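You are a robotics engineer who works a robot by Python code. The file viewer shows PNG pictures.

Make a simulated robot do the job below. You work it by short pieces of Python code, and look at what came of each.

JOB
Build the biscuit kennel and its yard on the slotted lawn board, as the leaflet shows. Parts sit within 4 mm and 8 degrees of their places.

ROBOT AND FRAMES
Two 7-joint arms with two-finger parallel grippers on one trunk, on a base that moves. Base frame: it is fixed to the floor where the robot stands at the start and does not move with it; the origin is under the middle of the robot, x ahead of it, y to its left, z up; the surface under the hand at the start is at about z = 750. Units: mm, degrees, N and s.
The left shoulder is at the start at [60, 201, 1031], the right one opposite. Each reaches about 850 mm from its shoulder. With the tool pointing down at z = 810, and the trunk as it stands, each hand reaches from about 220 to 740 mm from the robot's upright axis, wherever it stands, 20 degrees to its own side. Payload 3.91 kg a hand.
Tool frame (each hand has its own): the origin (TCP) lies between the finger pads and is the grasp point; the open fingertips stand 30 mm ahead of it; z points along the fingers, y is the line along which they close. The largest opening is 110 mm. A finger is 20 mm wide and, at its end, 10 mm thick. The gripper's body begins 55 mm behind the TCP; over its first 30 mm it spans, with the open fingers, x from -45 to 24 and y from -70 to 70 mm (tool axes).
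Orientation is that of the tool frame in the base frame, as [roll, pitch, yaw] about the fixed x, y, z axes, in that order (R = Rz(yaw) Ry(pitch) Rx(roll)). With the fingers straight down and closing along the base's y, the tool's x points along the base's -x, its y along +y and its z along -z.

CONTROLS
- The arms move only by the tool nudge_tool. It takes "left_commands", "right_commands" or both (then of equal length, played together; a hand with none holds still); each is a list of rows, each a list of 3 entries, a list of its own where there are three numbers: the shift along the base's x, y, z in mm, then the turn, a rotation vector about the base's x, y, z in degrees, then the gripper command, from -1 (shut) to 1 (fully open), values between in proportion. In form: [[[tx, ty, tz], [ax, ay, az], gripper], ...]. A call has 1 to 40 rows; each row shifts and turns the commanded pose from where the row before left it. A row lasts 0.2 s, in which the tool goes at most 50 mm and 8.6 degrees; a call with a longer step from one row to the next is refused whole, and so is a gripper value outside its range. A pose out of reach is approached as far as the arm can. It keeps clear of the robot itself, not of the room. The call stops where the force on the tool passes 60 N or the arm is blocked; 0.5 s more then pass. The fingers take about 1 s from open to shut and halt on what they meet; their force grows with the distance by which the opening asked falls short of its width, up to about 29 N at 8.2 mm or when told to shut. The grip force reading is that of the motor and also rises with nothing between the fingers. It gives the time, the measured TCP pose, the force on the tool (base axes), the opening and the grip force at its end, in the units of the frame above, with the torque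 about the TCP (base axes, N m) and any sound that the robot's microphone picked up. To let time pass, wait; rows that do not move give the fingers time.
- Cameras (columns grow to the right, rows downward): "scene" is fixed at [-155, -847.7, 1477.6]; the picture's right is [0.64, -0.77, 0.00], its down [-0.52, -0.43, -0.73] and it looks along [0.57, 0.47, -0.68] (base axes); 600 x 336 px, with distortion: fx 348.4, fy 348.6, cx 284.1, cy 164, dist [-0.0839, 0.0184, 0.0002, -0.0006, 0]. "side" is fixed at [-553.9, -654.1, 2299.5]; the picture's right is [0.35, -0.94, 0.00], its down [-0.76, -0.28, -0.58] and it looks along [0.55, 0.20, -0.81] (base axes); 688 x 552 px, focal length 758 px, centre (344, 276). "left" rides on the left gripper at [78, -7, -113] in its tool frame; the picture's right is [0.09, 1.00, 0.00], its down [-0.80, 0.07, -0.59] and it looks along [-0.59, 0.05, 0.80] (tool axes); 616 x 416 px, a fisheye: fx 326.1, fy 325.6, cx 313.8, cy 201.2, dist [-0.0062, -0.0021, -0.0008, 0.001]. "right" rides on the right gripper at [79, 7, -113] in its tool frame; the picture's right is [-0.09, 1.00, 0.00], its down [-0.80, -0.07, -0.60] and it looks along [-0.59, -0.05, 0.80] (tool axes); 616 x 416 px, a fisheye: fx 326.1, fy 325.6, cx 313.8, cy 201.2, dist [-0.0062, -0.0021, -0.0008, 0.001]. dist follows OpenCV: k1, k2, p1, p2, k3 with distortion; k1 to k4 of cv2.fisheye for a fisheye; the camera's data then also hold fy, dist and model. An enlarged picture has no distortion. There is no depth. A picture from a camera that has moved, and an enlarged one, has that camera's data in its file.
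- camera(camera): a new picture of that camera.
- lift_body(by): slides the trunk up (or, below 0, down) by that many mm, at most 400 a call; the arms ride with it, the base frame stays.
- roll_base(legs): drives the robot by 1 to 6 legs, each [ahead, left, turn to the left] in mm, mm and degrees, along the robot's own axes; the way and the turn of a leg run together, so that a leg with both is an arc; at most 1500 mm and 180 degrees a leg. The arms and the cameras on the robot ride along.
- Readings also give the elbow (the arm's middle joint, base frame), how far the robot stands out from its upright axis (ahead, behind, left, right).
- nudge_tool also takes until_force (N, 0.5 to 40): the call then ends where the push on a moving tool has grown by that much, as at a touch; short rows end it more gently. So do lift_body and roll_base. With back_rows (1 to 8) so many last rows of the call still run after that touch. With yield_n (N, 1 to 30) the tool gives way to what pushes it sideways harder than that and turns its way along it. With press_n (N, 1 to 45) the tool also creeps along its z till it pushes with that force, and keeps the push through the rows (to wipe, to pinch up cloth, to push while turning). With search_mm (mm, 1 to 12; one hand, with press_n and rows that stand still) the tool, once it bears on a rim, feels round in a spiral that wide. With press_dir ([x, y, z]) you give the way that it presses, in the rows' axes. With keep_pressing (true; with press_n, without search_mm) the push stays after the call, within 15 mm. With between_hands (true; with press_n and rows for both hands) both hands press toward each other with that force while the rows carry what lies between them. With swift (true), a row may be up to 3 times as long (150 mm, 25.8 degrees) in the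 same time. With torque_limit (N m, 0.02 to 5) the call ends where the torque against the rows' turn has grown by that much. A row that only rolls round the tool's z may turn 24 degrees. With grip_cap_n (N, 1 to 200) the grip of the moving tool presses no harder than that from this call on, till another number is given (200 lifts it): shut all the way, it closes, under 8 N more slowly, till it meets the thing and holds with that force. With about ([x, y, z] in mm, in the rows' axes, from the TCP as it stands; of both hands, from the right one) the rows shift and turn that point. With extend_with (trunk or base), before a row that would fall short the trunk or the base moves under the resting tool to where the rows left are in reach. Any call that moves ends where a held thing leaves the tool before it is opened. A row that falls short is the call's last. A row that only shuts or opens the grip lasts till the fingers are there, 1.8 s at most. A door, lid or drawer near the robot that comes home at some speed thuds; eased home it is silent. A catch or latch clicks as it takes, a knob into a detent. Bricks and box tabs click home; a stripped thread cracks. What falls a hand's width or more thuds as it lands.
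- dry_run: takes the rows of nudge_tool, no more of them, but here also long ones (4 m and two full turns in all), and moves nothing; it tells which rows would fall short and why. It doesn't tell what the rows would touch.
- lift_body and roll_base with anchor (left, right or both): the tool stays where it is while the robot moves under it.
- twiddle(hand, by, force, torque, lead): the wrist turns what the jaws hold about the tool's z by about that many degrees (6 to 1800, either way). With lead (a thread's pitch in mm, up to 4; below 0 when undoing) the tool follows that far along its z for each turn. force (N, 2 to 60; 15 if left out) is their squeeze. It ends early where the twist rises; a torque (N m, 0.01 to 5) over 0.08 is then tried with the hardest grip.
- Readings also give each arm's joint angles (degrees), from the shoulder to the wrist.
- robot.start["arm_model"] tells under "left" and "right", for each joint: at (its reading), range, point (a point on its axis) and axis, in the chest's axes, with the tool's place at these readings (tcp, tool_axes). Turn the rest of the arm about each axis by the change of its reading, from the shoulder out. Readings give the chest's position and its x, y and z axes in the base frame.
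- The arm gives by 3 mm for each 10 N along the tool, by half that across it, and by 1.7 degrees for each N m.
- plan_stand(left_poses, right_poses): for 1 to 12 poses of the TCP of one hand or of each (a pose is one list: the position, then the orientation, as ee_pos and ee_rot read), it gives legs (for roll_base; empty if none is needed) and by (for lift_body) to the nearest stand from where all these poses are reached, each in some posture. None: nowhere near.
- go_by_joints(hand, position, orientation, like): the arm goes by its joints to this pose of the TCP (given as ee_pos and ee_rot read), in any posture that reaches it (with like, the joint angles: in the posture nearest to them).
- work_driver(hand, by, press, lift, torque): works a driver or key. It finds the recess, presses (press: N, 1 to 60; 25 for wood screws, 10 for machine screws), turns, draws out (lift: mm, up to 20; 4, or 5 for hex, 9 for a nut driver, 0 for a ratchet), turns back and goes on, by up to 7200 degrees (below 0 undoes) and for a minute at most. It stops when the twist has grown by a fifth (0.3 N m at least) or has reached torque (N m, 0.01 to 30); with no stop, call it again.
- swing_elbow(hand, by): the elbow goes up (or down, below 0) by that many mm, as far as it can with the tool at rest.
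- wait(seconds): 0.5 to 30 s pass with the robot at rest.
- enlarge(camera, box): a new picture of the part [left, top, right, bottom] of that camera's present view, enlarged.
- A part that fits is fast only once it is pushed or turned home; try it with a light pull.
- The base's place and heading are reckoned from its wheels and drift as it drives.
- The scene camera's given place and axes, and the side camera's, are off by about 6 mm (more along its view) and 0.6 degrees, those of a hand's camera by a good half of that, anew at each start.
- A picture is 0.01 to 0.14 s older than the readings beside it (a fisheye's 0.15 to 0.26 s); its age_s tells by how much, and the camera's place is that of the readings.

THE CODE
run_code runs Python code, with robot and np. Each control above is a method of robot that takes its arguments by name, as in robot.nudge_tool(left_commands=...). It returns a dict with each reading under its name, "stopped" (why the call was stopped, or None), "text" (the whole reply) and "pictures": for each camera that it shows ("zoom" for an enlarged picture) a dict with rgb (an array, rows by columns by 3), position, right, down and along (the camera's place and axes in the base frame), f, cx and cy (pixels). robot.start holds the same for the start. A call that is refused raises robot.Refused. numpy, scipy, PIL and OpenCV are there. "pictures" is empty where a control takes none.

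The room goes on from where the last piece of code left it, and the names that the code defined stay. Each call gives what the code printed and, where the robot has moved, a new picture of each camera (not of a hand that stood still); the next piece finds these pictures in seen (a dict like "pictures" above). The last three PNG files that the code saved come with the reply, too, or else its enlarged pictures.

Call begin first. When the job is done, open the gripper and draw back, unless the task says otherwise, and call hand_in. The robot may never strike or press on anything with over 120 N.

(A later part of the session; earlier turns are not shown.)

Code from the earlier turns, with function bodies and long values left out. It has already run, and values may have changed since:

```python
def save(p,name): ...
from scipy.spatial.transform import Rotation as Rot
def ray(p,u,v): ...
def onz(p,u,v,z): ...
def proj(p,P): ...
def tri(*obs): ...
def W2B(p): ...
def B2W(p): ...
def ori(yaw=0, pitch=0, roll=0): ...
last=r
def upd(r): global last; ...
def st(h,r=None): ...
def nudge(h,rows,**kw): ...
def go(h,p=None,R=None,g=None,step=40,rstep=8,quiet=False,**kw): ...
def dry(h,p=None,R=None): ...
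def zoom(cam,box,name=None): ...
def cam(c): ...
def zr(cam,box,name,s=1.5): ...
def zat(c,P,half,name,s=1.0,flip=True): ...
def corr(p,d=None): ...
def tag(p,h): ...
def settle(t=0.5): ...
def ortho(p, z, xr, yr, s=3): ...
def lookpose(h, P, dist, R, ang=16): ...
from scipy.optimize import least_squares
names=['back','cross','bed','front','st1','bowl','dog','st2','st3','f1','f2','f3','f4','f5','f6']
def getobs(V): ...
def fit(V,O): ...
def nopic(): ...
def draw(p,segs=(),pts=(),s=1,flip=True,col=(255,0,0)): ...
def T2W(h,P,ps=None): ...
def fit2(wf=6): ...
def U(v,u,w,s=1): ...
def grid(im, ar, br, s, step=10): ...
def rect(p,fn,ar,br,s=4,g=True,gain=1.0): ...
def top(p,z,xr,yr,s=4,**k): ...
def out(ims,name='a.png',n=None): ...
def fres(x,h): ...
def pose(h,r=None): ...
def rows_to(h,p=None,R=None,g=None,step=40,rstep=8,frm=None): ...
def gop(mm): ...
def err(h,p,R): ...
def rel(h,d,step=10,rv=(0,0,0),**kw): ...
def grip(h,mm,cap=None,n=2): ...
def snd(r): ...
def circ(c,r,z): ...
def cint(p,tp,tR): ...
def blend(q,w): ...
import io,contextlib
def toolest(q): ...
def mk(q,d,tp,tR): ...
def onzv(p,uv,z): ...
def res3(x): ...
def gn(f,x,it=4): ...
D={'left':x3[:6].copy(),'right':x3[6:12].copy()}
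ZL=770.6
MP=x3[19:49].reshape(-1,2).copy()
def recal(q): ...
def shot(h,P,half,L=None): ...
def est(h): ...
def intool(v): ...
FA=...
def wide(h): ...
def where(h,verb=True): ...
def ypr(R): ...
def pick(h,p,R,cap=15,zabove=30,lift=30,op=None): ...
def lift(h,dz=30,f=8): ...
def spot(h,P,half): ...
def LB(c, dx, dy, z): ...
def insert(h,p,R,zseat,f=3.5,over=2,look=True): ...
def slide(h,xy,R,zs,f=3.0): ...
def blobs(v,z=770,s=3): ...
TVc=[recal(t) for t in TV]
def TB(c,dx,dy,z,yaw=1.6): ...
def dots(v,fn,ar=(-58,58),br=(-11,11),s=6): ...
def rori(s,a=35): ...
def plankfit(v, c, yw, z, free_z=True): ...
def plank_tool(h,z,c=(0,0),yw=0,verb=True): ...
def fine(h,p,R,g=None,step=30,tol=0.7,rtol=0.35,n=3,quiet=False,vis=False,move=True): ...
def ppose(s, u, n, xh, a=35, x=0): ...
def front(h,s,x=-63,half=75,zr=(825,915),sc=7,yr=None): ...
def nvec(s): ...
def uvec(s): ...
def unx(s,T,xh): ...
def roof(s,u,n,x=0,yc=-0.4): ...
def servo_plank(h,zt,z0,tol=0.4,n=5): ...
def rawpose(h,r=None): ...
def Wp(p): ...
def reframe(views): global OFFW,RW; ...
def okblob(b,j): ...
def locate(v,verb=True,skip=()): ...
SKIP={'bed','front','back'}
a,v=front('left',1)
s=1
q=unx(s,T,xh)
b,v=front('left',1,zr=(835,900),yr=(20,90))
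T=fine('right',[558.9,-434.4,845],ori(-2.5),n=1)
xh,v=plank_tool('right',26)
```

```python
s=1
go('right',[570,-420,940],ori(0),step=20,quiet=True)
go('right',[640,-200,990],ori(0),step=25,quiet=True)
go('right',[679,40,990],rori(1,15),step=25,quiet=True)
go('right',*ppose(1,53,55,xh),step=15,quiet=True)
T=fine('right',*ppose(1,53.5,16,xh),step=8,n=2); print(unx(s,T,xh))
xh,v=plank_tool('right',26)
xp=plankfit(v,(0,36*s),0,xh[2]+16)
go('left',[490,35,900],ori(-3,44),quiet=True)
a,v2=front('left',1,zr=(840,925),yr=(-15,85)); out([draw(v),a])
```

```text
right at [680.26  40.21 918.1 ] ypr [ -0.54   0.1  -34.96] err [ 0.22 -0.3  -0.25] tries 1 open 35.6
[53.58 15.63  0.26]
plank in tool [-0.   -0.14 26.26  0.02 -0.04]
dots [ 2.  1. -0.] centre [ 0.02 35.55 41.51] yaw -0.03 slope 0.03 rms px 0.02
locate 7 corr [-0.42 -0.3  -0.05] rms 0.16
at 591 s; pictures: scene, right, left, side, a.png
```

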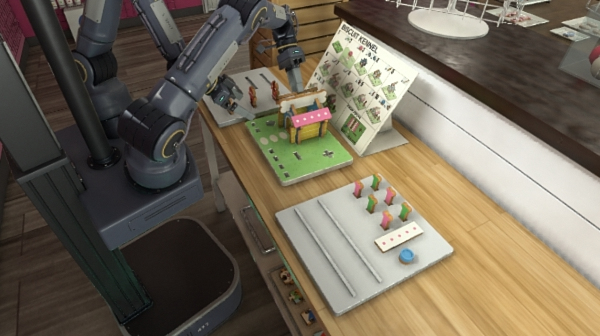

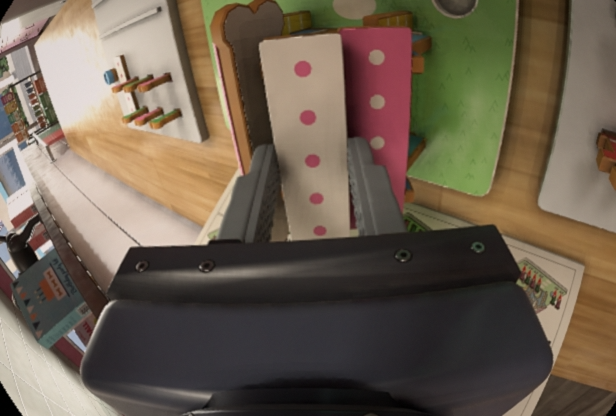

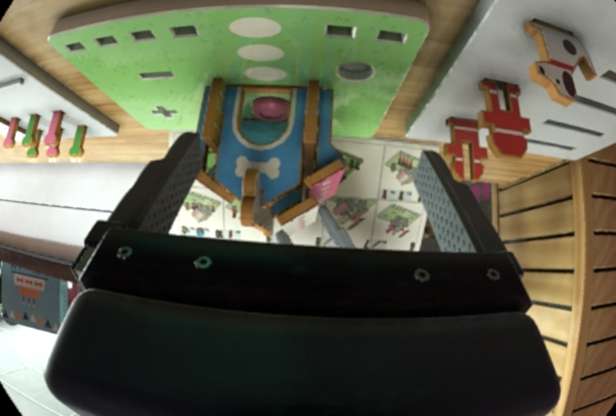

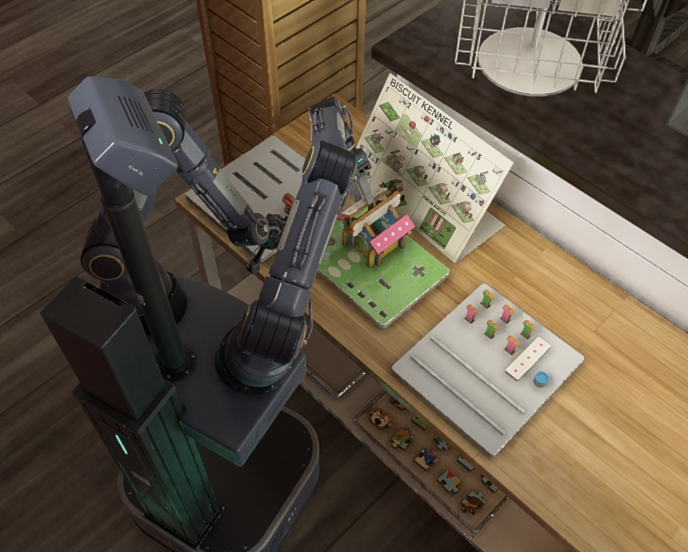

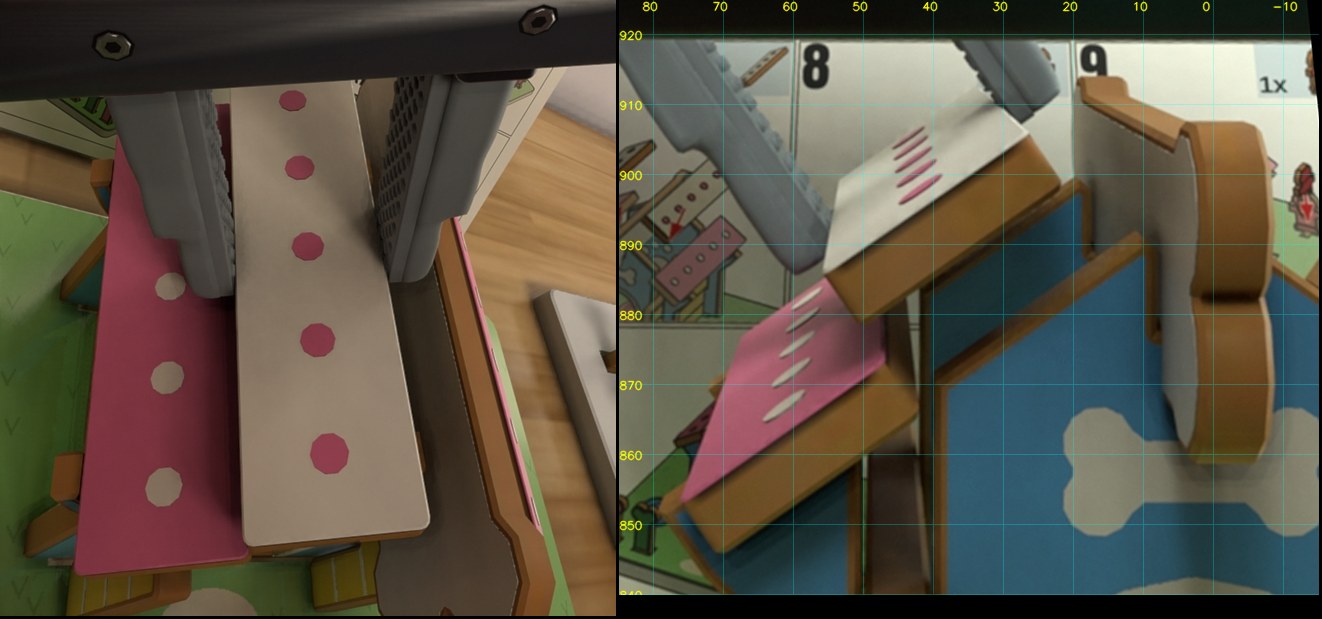

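```python
def pink_rel(s,z0):
    settle(); v=intool(shot('right',T2W('right',[8,10*s,28]),125))
    with contextlib.redirect_stdout(io.StringIO()):
        x=plankfit(v,(0,36.5*s),0,z0); x=plankfit(v,x[:2],x[3],x[2])
    return x,v
def servo_pink(s,y,z,z0,x0=0,n=4,tz=0.6,ty=0.5):
    for i in range(n+1):
        x,v=pink_rel(s,z0); tR=pose('right')[1]; e=x[:3]-[x0,y*s,z]; print(' pink',x)
        if (abs(e[0])<1.2 and abs(e[1])<ty and abs(e[2])<tz) or i==n: break
        e=e*np.where(np.abs(e)>3,0.9,0.6)
        r=rel('right',tR@e,step=1.5,until_force=2)
        if r['stopped']: st('right'); x,v=pink_rel(s,z0); print(' pink',x); break
        z0=x[2]-e[2]
    return x,v
x,v=servo_pink(1,37.1,37.5,41.5,tz=1)
x,v=servo_pink(1,37.0,31.2,x[2],ty=0.8)
xw,_=plank_tool('right',26)
a,v2=front('left',1,zr=(840,925),yr=(-15,85)); out([draw(v),a])
```

```text
pink [ 0.06 35.56 41.4  -0.06 -0.03]
 pink [ 0.7  36.52 37.97 -0.05 -0.03]
 pink [-0.55 36.59 38.12 -0.06 -0.01]
 pink [ 0.13 36.81 37.88 -0.05 -0.04]
 pink [ 0.1  36.85 37.94 -0.05 -0.02]
 pink [ 0.6  36.91 31.99 -0.06  0.01]
 pink [ 0.26 36.7  31.03 -0.06 -0.07]
plank in tool [ 0.01 -0.14 26.23  0.02 -0.05]
locate 6 corr [-0.16 -0.26 -0.15] rms 0.17
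at 600 s; pictures: scene, right, side, a.png
```

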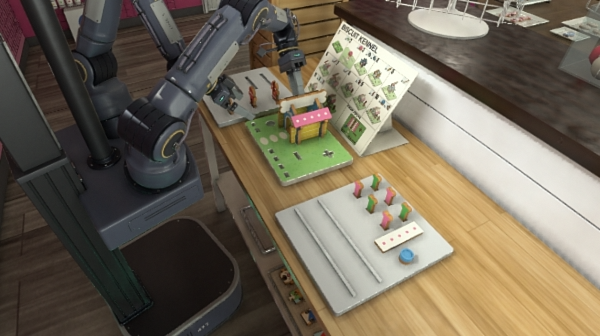

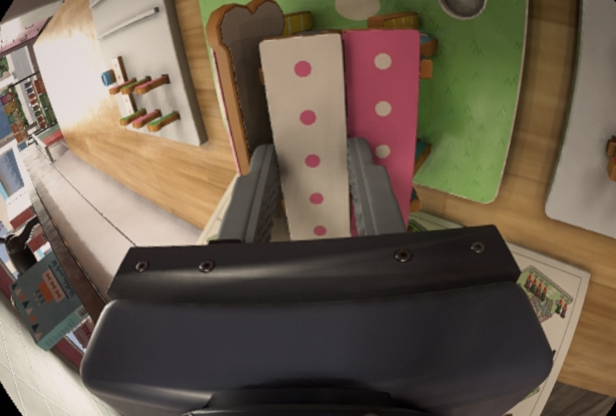

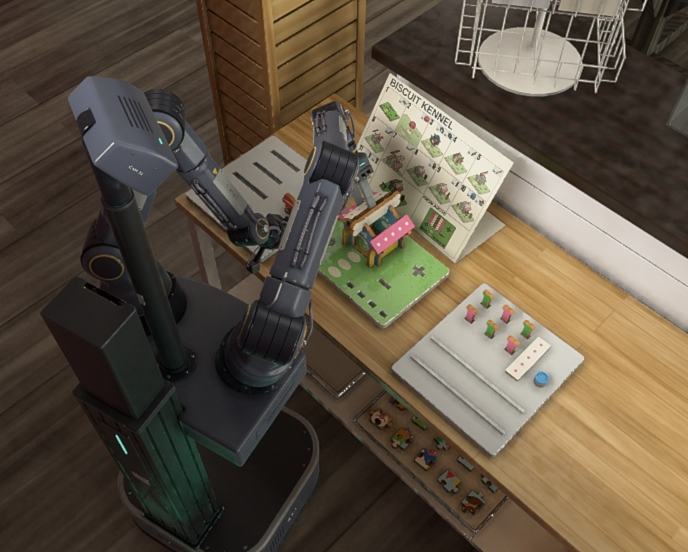

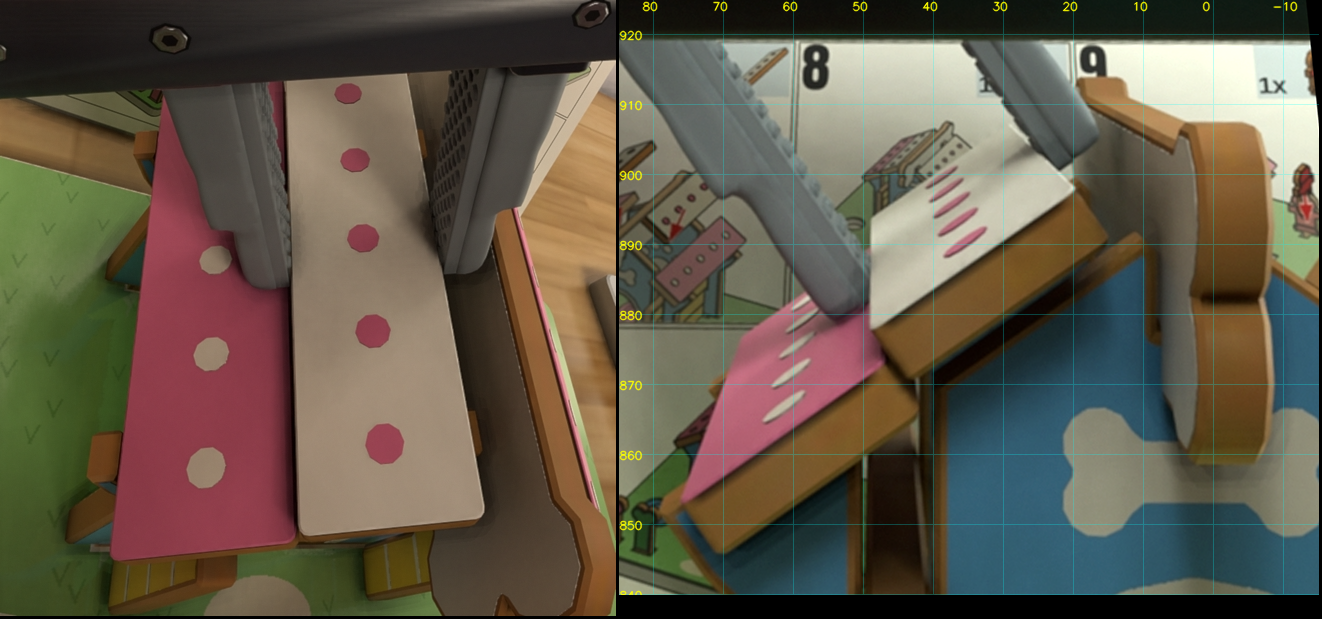

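```python
r=grip('right',41,n=5); st('right')
xw,v=plank_tool('right',30); x,v=pink_rel(1,31); print(x)
a,v2=front('left',1,zr=(840,925),yr=(-15,85)); out([draw(v),a])
```

```text
right p [680.57  32.34 910.6 ] yaw -0.6 pitch -0.0 roll -34.9 F [-0.09 -0.04  0.9 ] T [-0.  1.  0.] open 40.7 gf 0.0 stop None
plank in tool [-0.03  1.07 31.02  0.02  0.04]
Traceback (most recent call last):
  File "code68", line 3, in <module>
    xw,v=plank_tool('right',30); x,v=pink_rel(1,31); print(x)
                                     ~~~~~~~~^^^^^^
  File "code67", line 5, in pink_rel
    x=plankfit(v,(0,36.5*s),0,z0); x=plankfit(v,x[:2],x[3],x[2])
  File "code54", line 5, in plankfit
    idx=np.round(dd[:,0]/24); uv=np.array([proj(v,fn(a,b))[0] for a,b in dd])
                 ~~^^^^^
IndexError: too many indices for array: array is 1-dimensional, but 2 were indexed
at 602 s; pictures: scene, right, side, 1154_zoom.png, 1157_zoom.png
```

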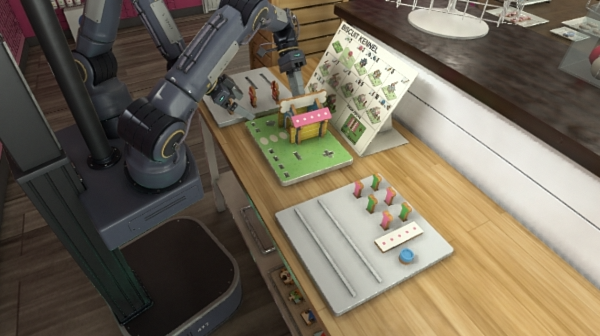

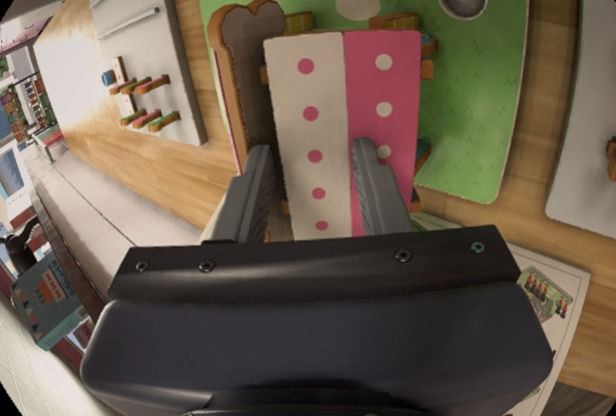

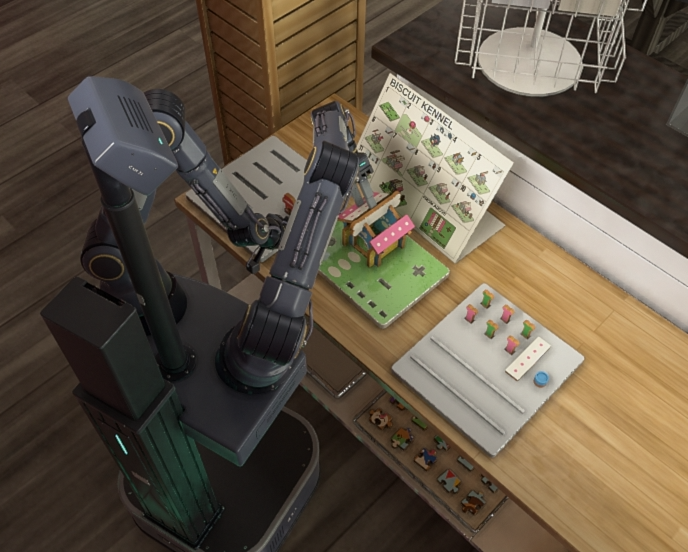

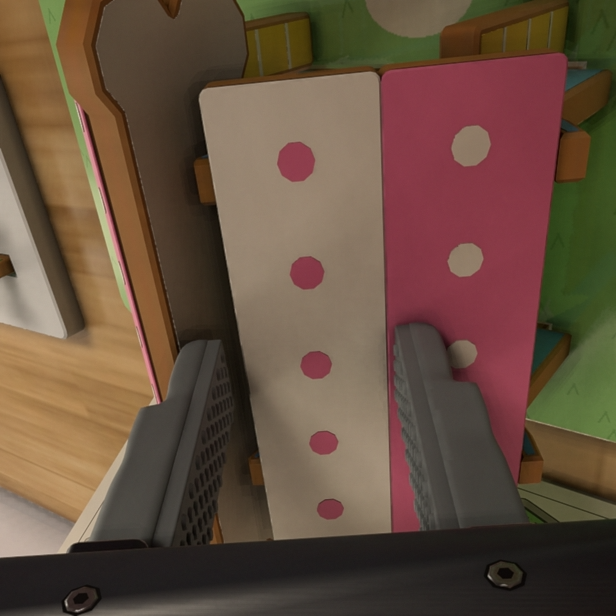

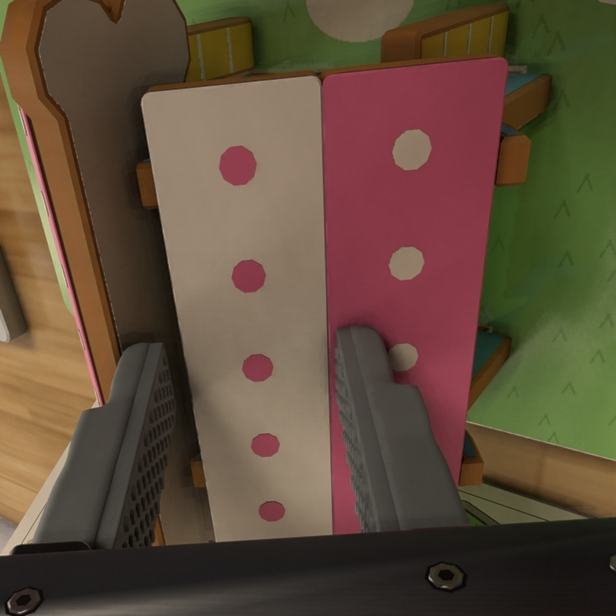

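```python
def servo_plank(h,zt,z0,tol=0.4,n=5,xt=0):
    for i in range(n+1):
        x,v=plank_tool(h,z0,c=(xt,0),verb=False); tR=pose(h)[1]
        e=x[:3]-[xt,0,zt]
        if (abs(e[0])<1 and abs(e[1])<0.9 and abs(e[2])<tol and abs(x[3])<0.6) or i==n: break
        e=e*np.where(np.abs(e)>3,0.95,0.6)
        r=rel(h,tR@e,step=5,rv=tR@[0,0,x[3]*0.8],**({'until_force':3} if e[2]>3 else {}))
        if r['stopped']: st(h); break
        z0=x[2]-e[2]
    print('servo',i,x); return x
rel('right',nvec(1)*40,step=6)
go('right',[675,40,995],rori(1,15),step=25,quiet=True)
go('right',[660,-200,990],ori(0),quiet=True)
c=TB((698.3,-500),19,0,0,1.6)
go('right',[c[0],c[1],930],ori(1.6),g=gop(50),quiet=True)
T=fine('right',[c[0],c[1],862],ori(1.6),n=1)
x,v=plank_tool('right',84.5,c=(19,0))
vw=mk(v,D['right'],*T)
out([draw(v),top(vw,810,(670,760),(-540,-430),5)])
```

```text
right at [ 717.72 -498.07  861.11] ypr [ 1.42  0.05 -0.42] err [ 0.43  1.4  -0.89] tries 1 open 49.7
plank in tool [18.33  0.64 84.74 -0.24  0.  ]
at 613 s; pictures: scene, right, side, a.png
```

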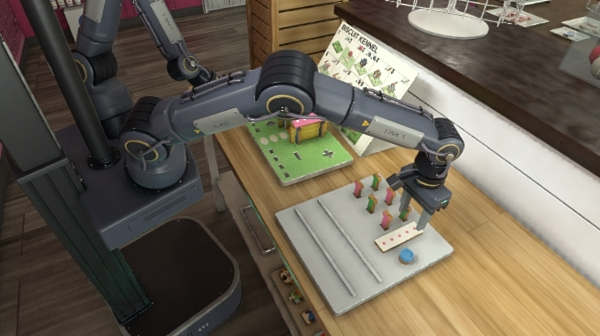

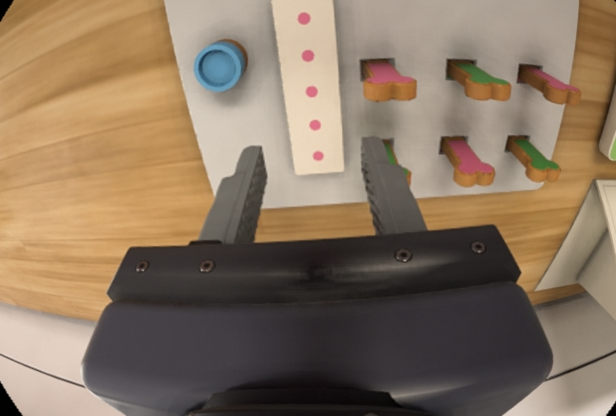

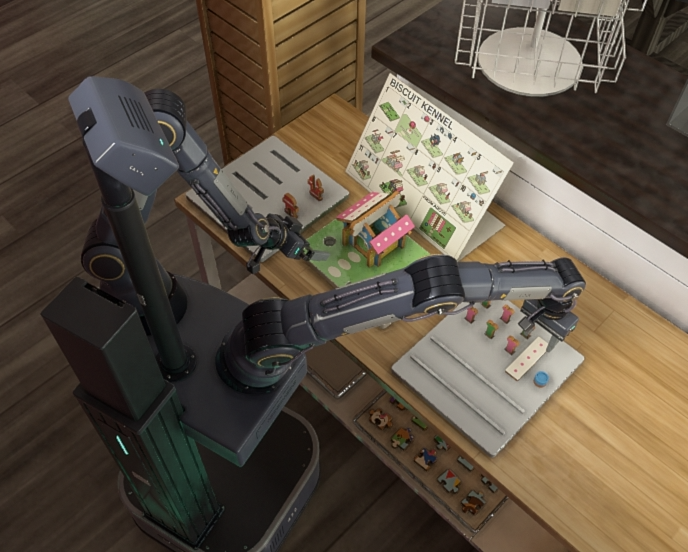

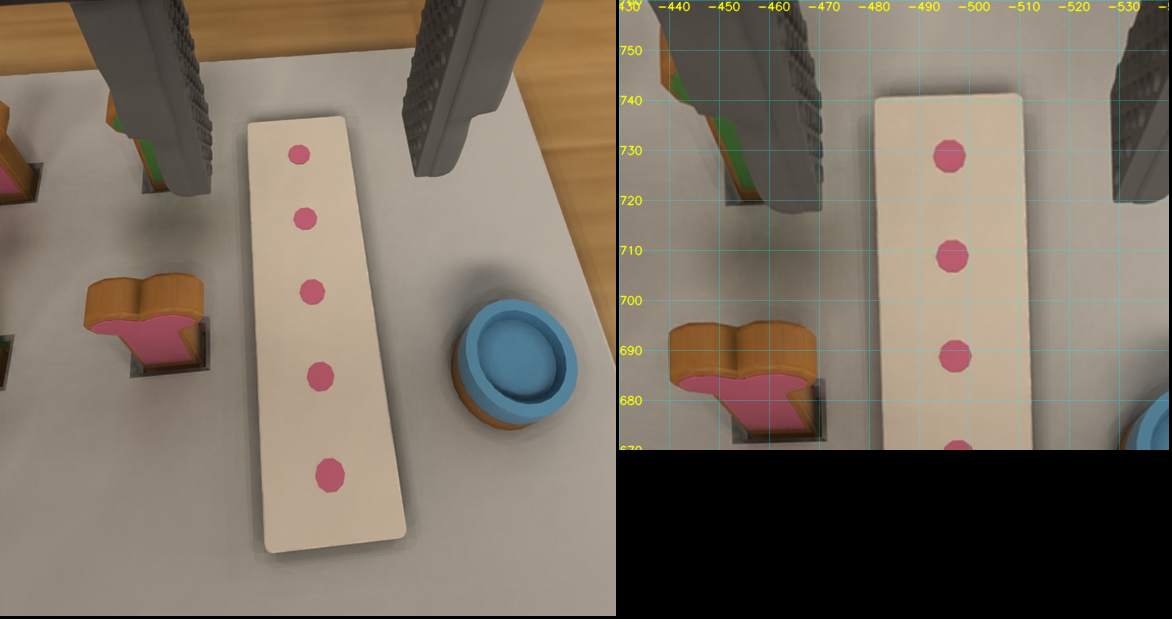

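```python
x=servo_plank('right',60,84.7,tol=2,xt=19); x=servo_plank('right',38,60,tol=2,xt=19); x=servo_plank('right',26.0,38,tol=0.35,xt=19)
grip('right',0,cap=12,n=1); x,v=plank_tool('right',26,c=(19,0)); st('right')
r=lift('right',12); xh,v=plank_tool('right',26,c=(19,0))
settle(1.5); xh,v=plank_tool('right',26,c=(19,0))
out([draw(v)])
```

```text
servo 2 [18.65  0.3  60.42 -0.21  0.1 ]
servo 1 [18.95 -0.23 38.7  -0.22  0.11]
servo 1 [18.78  0.02 26.15  0.28  0.17]
plank in tool [18.87 -0.12 26.97  0.1   0.1 ]
right p [ 718.78 -498.52  803.5 ] yaw 1.9 pitch -0.2 roll -0.3 F [-0.13  0.27  1.1 ] T [-2. -5.  0.] open 35.4 gf 11.2 stop None
right p [ 718.37 -499.72  816.5 ] yaw 1.9 pitch -0.3 roll -0.2 F [-0.26  0.76 -0.4 ] T [0. 0. 1.] open 35.4 gf 10.8 stop None
mean F [ 0.26  0.07 -0.51]
plank in tool [18.87 -0.11 26.94  0.09  0.09]
plank in tool [18.88 -0.12 26.93  0.09  0.08]
at 627 s; pictures: scene, right, side, a.png
```

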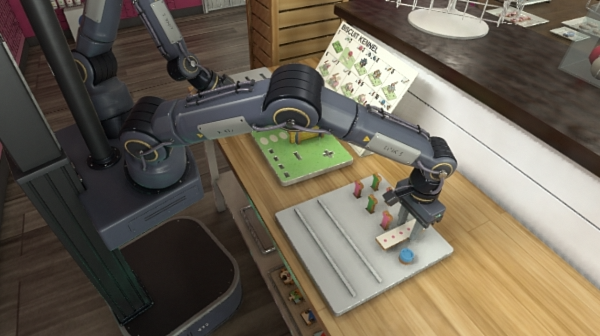

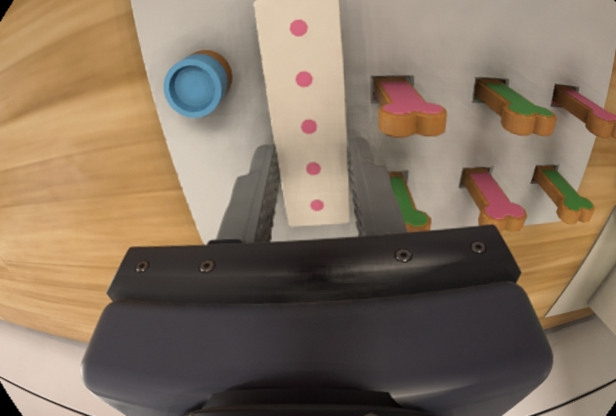

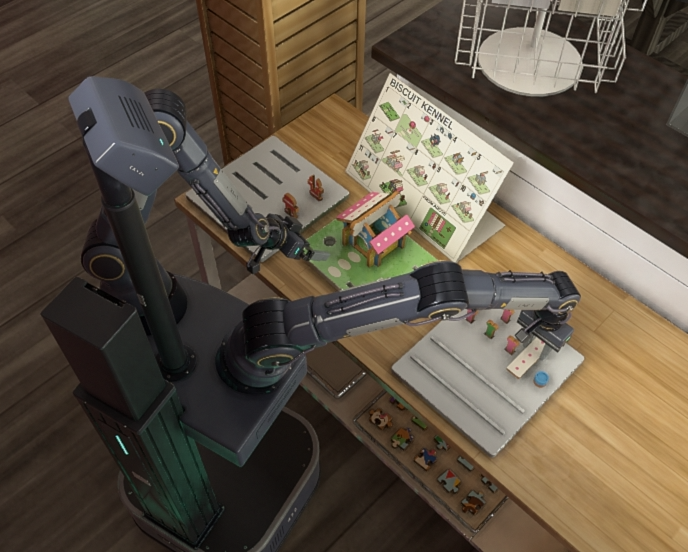

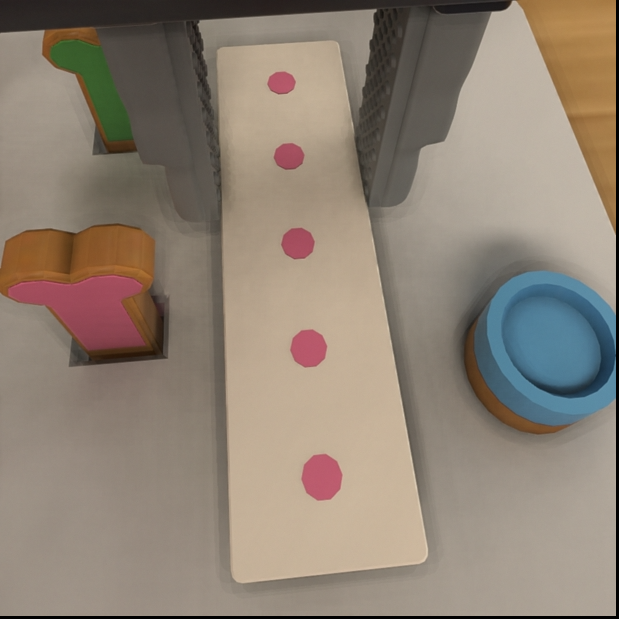

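```python
s=-1
rel('right',[0,0,60],step=8)
go('right',[700,-480,945],ori(0),step=15,quiet=True)
go('right',[698,-170,965],ori(0),step=20,quiet=True)
xh,v=plank_tool('right',27,c=(19,0))
go('right',*ppose(s,53,55,xh),step=12,rstep=5,quiet=True)
T=fine('right',*ppose(s,54.5,16,xh,x=-0.7),step=8,n=2); print(unx(s,T,xh))
xh,v=plank_tool('right',27,c=(19,0))
def pink_rel(s,z0,x0=19):
    settle(); v=intool(shot('right',T2W('right',[8+x0,10*s,28]),125))
    with contextlib.redirect_stdout(io.StringIO()):
        x=plankfit(v,(x0,36.5*s),0,z0)
    return x,v
xp,v=pink_rel(s,43); print(xp)
go('left',[490,-40,900],ori(-8,44),quiet=True)
a,v2=front('left',-1,zr=(840,925),yr=(-85,15)); out([draw(v),a])
```

```text
plank in tool [18.85 -0.12 27.01  0.09  0.14]
right at [697.59 -73.74 920.21] ypr [-0.39 -0.13 35.14] err [ 0.31 -0.54  0.49] tries 2 open 35.4
[54.41 16.77 -0.5 ]
plank in tool [18.87 -0.13 26.98  0.08  0.13]
[ 20.15 -35.23  43.4    0.11   0.03]
locate 8 corr [ 0.25 -0.25 -1.27] rms 0.20
at 644 s; pictures: scene, right, left, side, a.png
```

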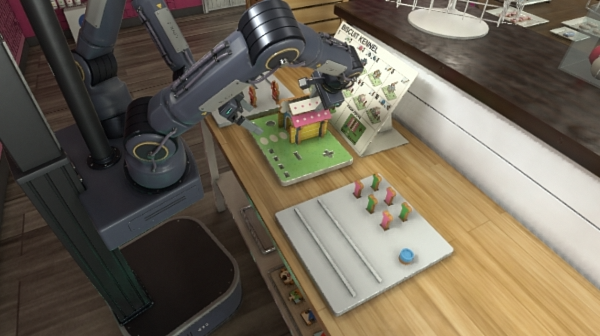

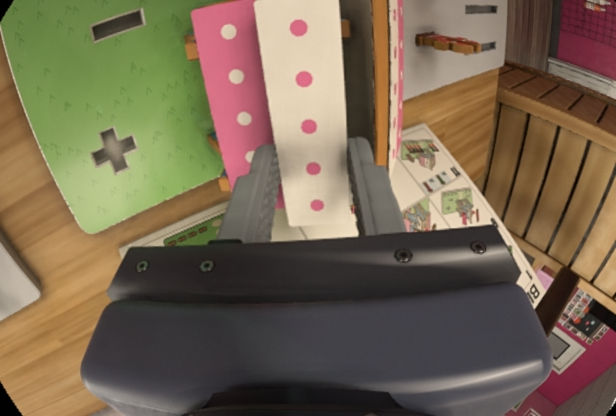

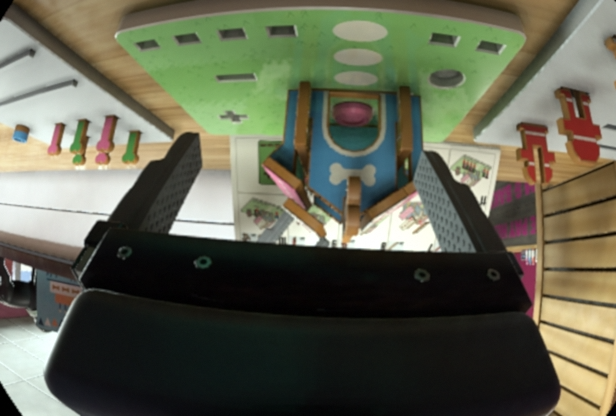

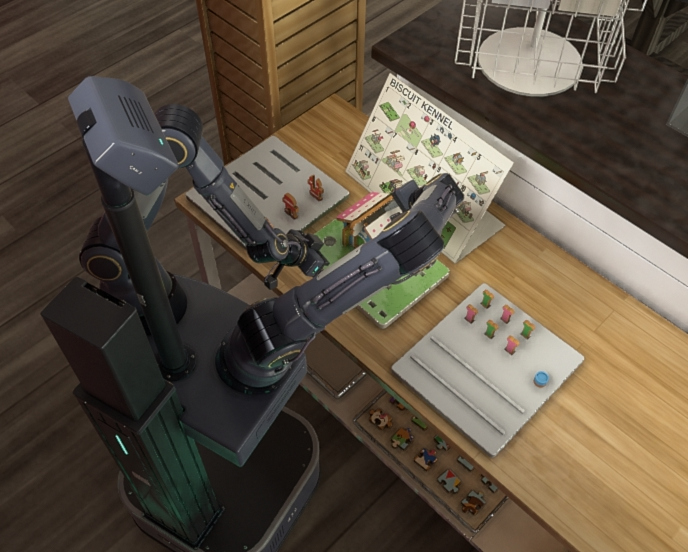

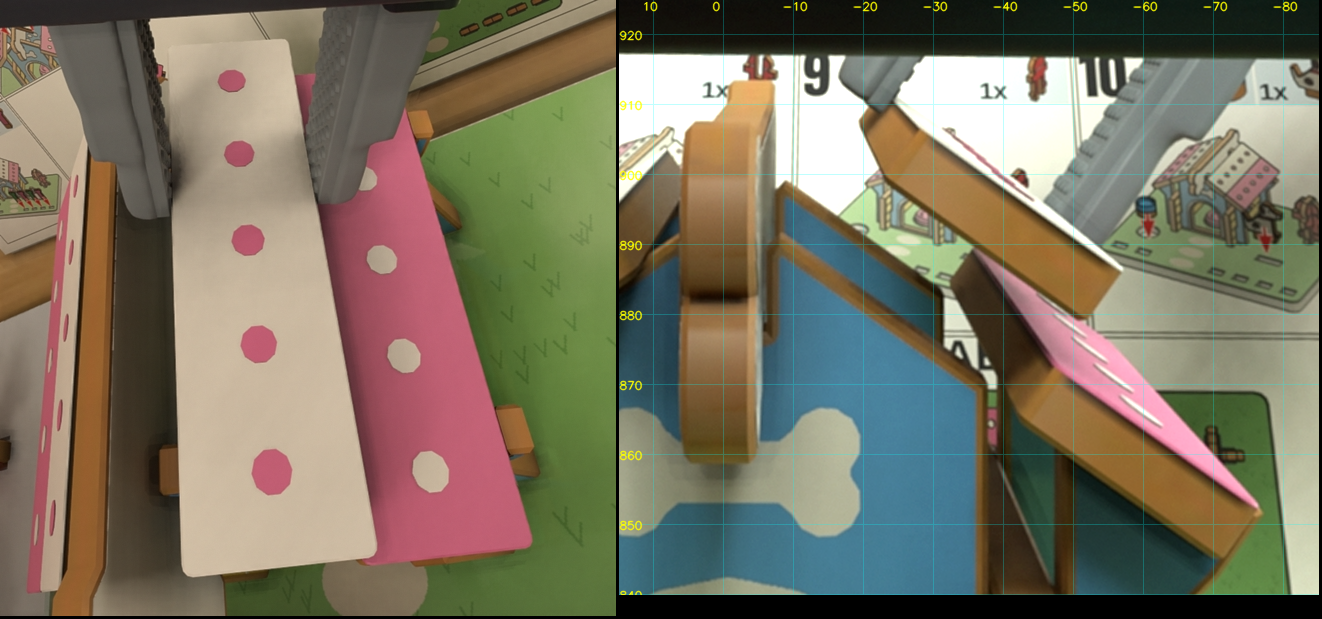

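```python
x,v=servo_pink(-1,37.2,38.5,43.4,x0=20,tz=1)
x,v=servo_pink(-1,37.1,31.2,x[2],x0=20,ty=0.8)
xw,_=plank_tool('right',27,c=(19,0))
ok=abs(x[2]-31.2)<1 and 36.1<-x[1]<38.2
if ok:
    r=grip('right',41,n=5); st('right'); xw,v=plank_tool('right',31,c=(19,0))
a,v2=front('left',-1,zr=(840,925),yr=(-85,15)); out([draw(v),a])
```

```text
pink [ 20.17 -35.17  43.34   0.09   0.03]
 pink [ 19.96 -36.44  39.79   0.09   0.03]
 pink [ 20.66 -37.54  40.02   0.12  -0.01]
 pink [ 20.32 -36.9   38.91   0.11   0.  ]
 pink [ 20.32 -36.93  38.89   0.1    0.02]
 pink [ 20.85 -36.68  31.86   0.09   0.02]
 pink [ 19.84 -36.85  31.63   0.11   0.04]
plank in tool [18.88 -0.13 27.    0.07  0.12]
right p [698.99 -65.49 911.1 ] yaw -0.4 pitch -0.2 roll 35.1 F [-0.   -0.45  0.8 ] T [0. 1. 1.] open 41.4 gf 0.1 stop None
plank in tool [18.79 -0.71 31.84  0.    0.25]
locate 8 corr [ 0.27 -0.34 -1.01] rms 0.18
at 655 s; pictures: scene, right, side, a.png
```

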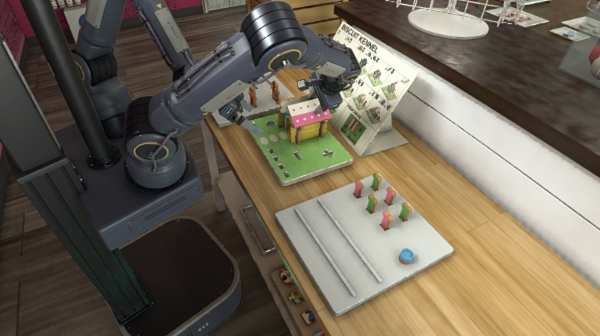

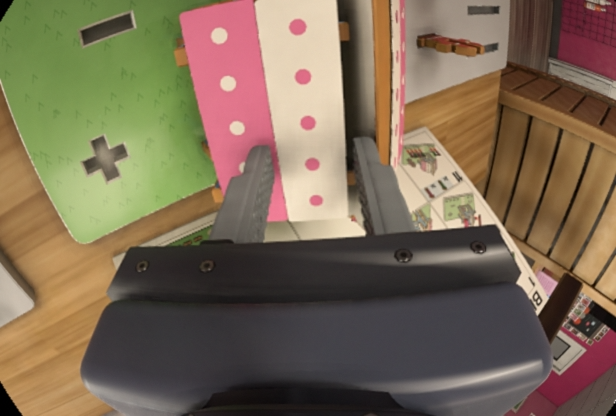

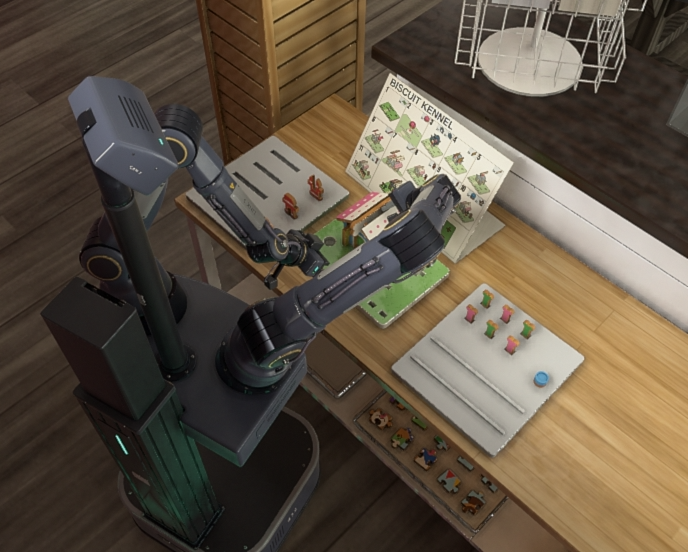

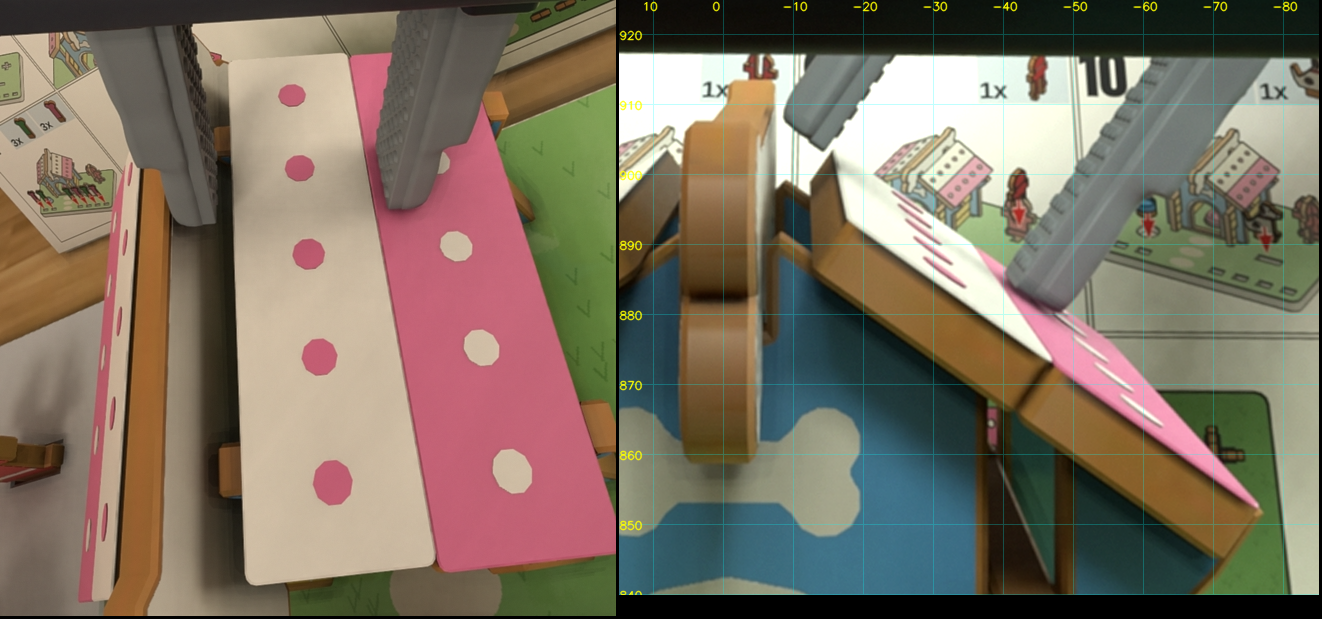

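```python
rel('right',nvec(-1)*40,step=6)
go('right',[670,-200,970],ori(0),g=1,quiet=True)
go('left',[440,100,940],ori(-8,35),quiet=True)
go('left',[470,205,900],ori(0,35),quiet=True); settle()
vA=shot('left',[640,205,800],90)
go('left',[420,200,880],ori(0,30),quiet=True); settle()
vD=shot('left',[505,200,790],70)
t3=TVc[3]
a=top(t3,830,(470,720),(165,245),3.6,gain=1.2)
out([draw(vA),draw(vD),a])
```

```text
at 664 s; pictures: scene, right, left, side, a.png
```

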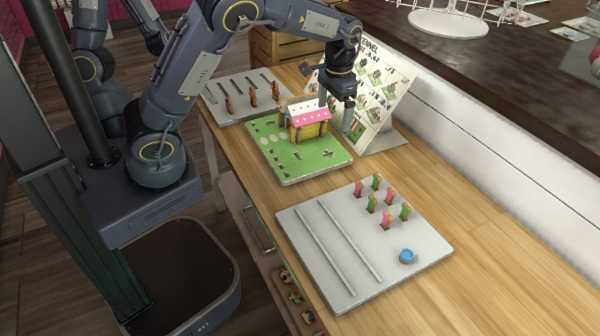

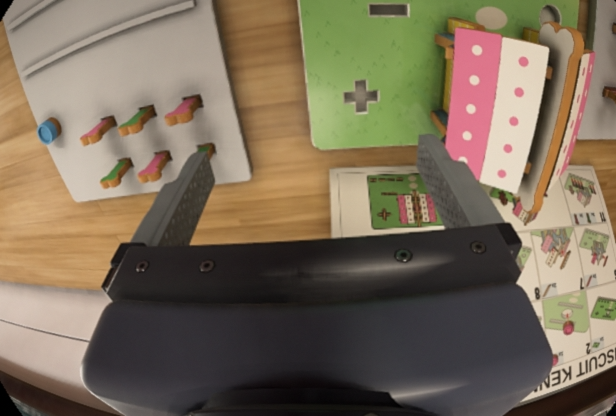

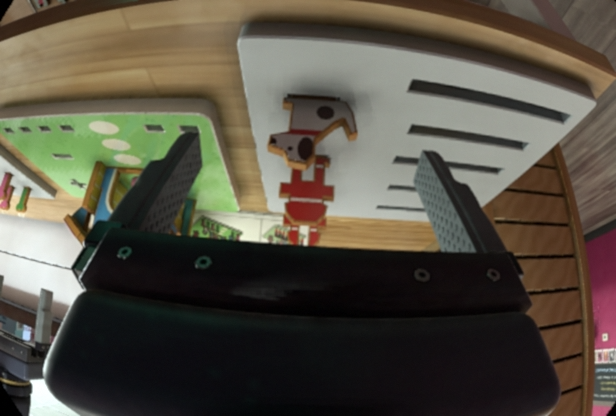

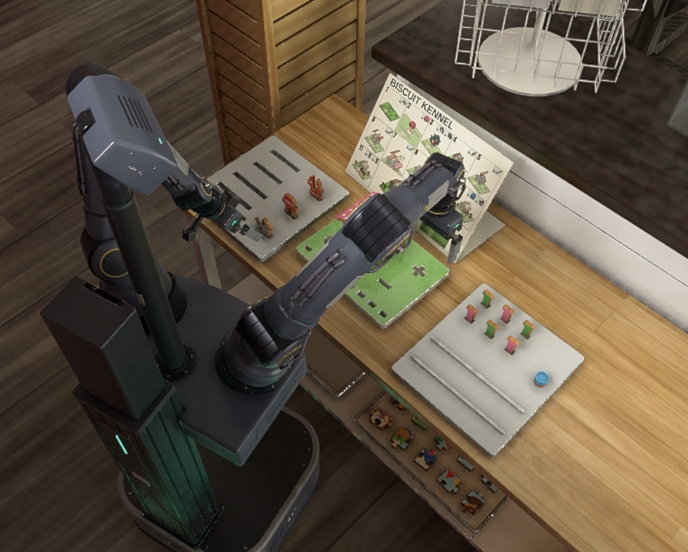

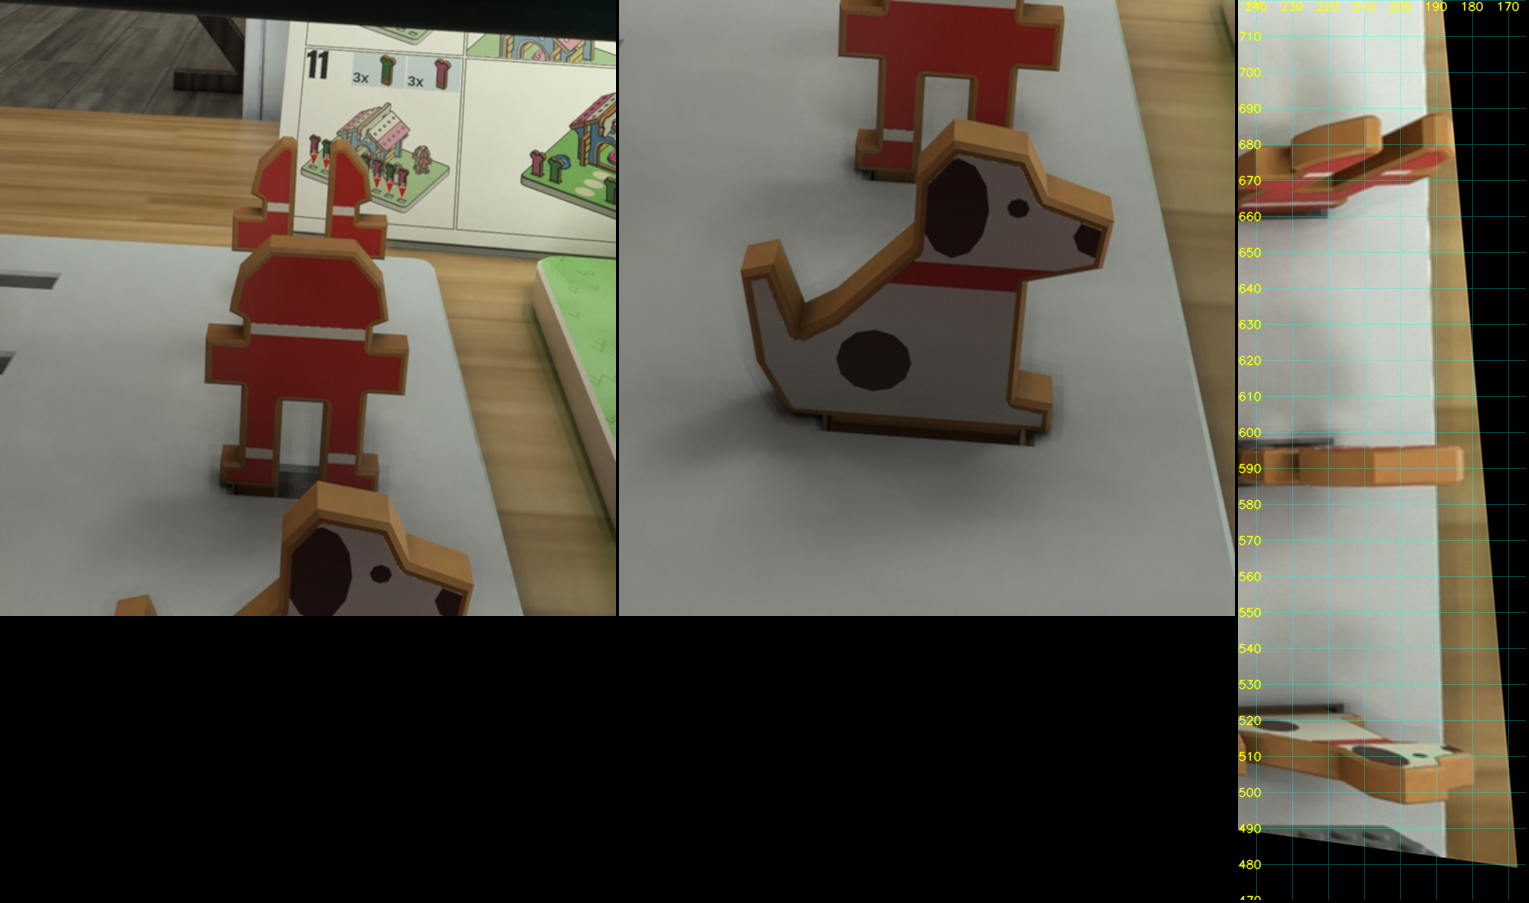

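```python
a=top(t3,766.3,(480,700),(170,240),3,gain=1.2)
HA=(678.0,201.5); HB=(590.7,199.0); DG=(503.0,197.0)
b=rect(TVc[4],lambda a,b:TB(HA,-5,b,a),(755,855),(-35,35),6,gain=1.3)
c=rect(vA,lambda a,b:TB(HB,-5,b,a),(755,855),(-35,35),6,gain=1.3)
d=rect(vD,lambda a,b:TB(DG,-5,b,a),(755,855),(-45,45),6,gain=1.3)
out([a,b,c,d])
```

```text
at 664 s; pictures: a.png
```

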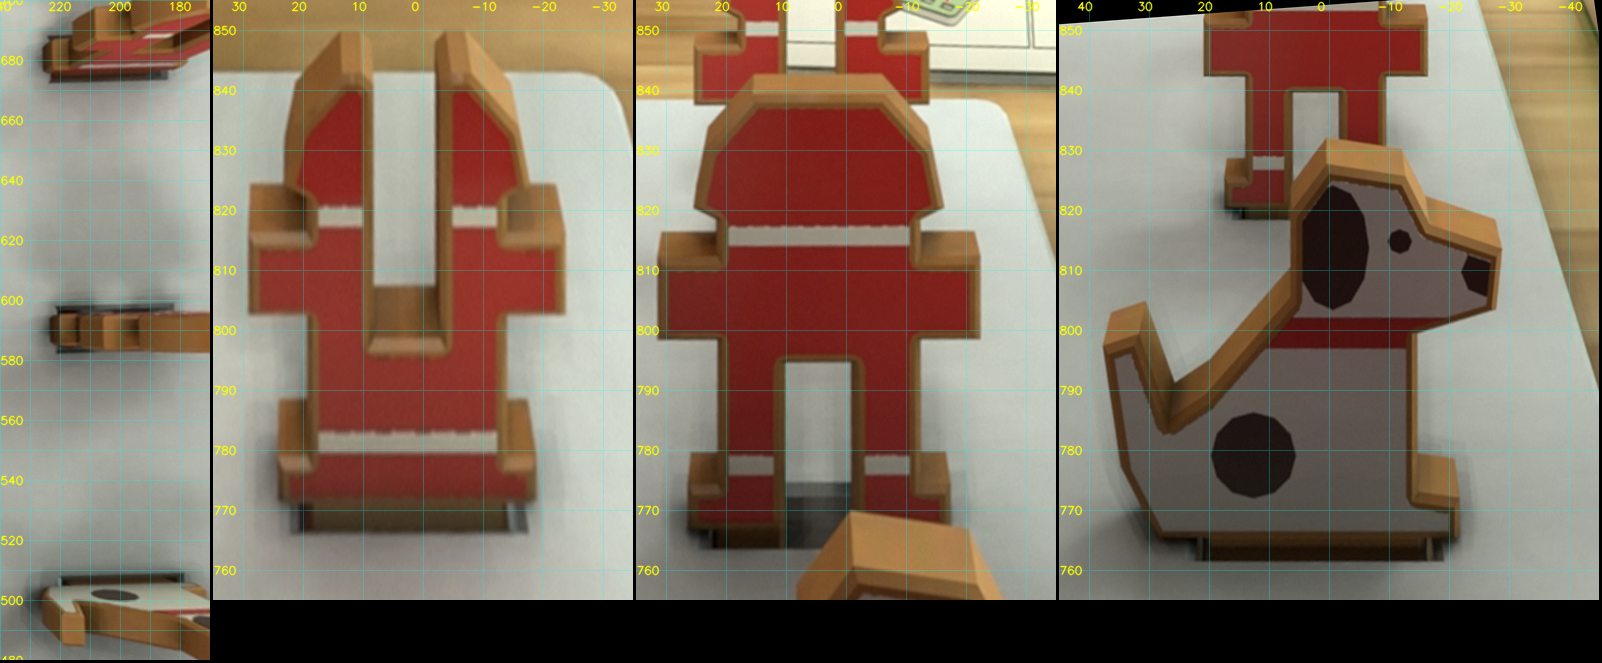

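```python
go('left',[430,150,930],ori(-5,32),quiet=True)
d=dry('left',[490,-130,890],ori(-12,33))
if 'every row' in d['text']: go('left',[490,-130,890],ori(-12,33))
go('right',[660,-100,1000],ori(45),g=gop(44),quiet=True)
d=dry('right',[680.5,204,990],ori(91.6))
if 'every row' in d['text']:
    go('right',[680.5,204,990],ori(91.6),quiet=True)
    dry('right',[680.5,204,827],ori(91.6))
    T=fine('right',[680.5,204,890],ori(91.6),n=1,step=20)
    v=shot('right',[680.5,204,825],70)
    out([draw(v),top(v,837,(660,700),(170,240),8)])
```

```text
every row is in reach
["left joints allow a turn about the tool's z of: [270.0, -130.0]"]
left p [ 490.97 -129.95  892.  ] yaw -11.9 pitch 33.0 roll 0.1 F [-0.   -0.67  0.4 ] T [-1. -5. -1.] open 110.0 gf 0.0 stop None
right hand would fall short: row 6, 7, 8 (row 6: the arm would meet the other arm; short by 20.0 mm and 3.0 degrees; no clear posture reaches the last pose from here; it does with the base 71.0 mm ahead and 71.0 to the left; it does with the tool turned by [10.0, -28.0, 0.0] degrees about the base axes; with extend_with the robot looks for a place from which the rows are in reach)
at 669 s; pictures: scene, right, left, side
```

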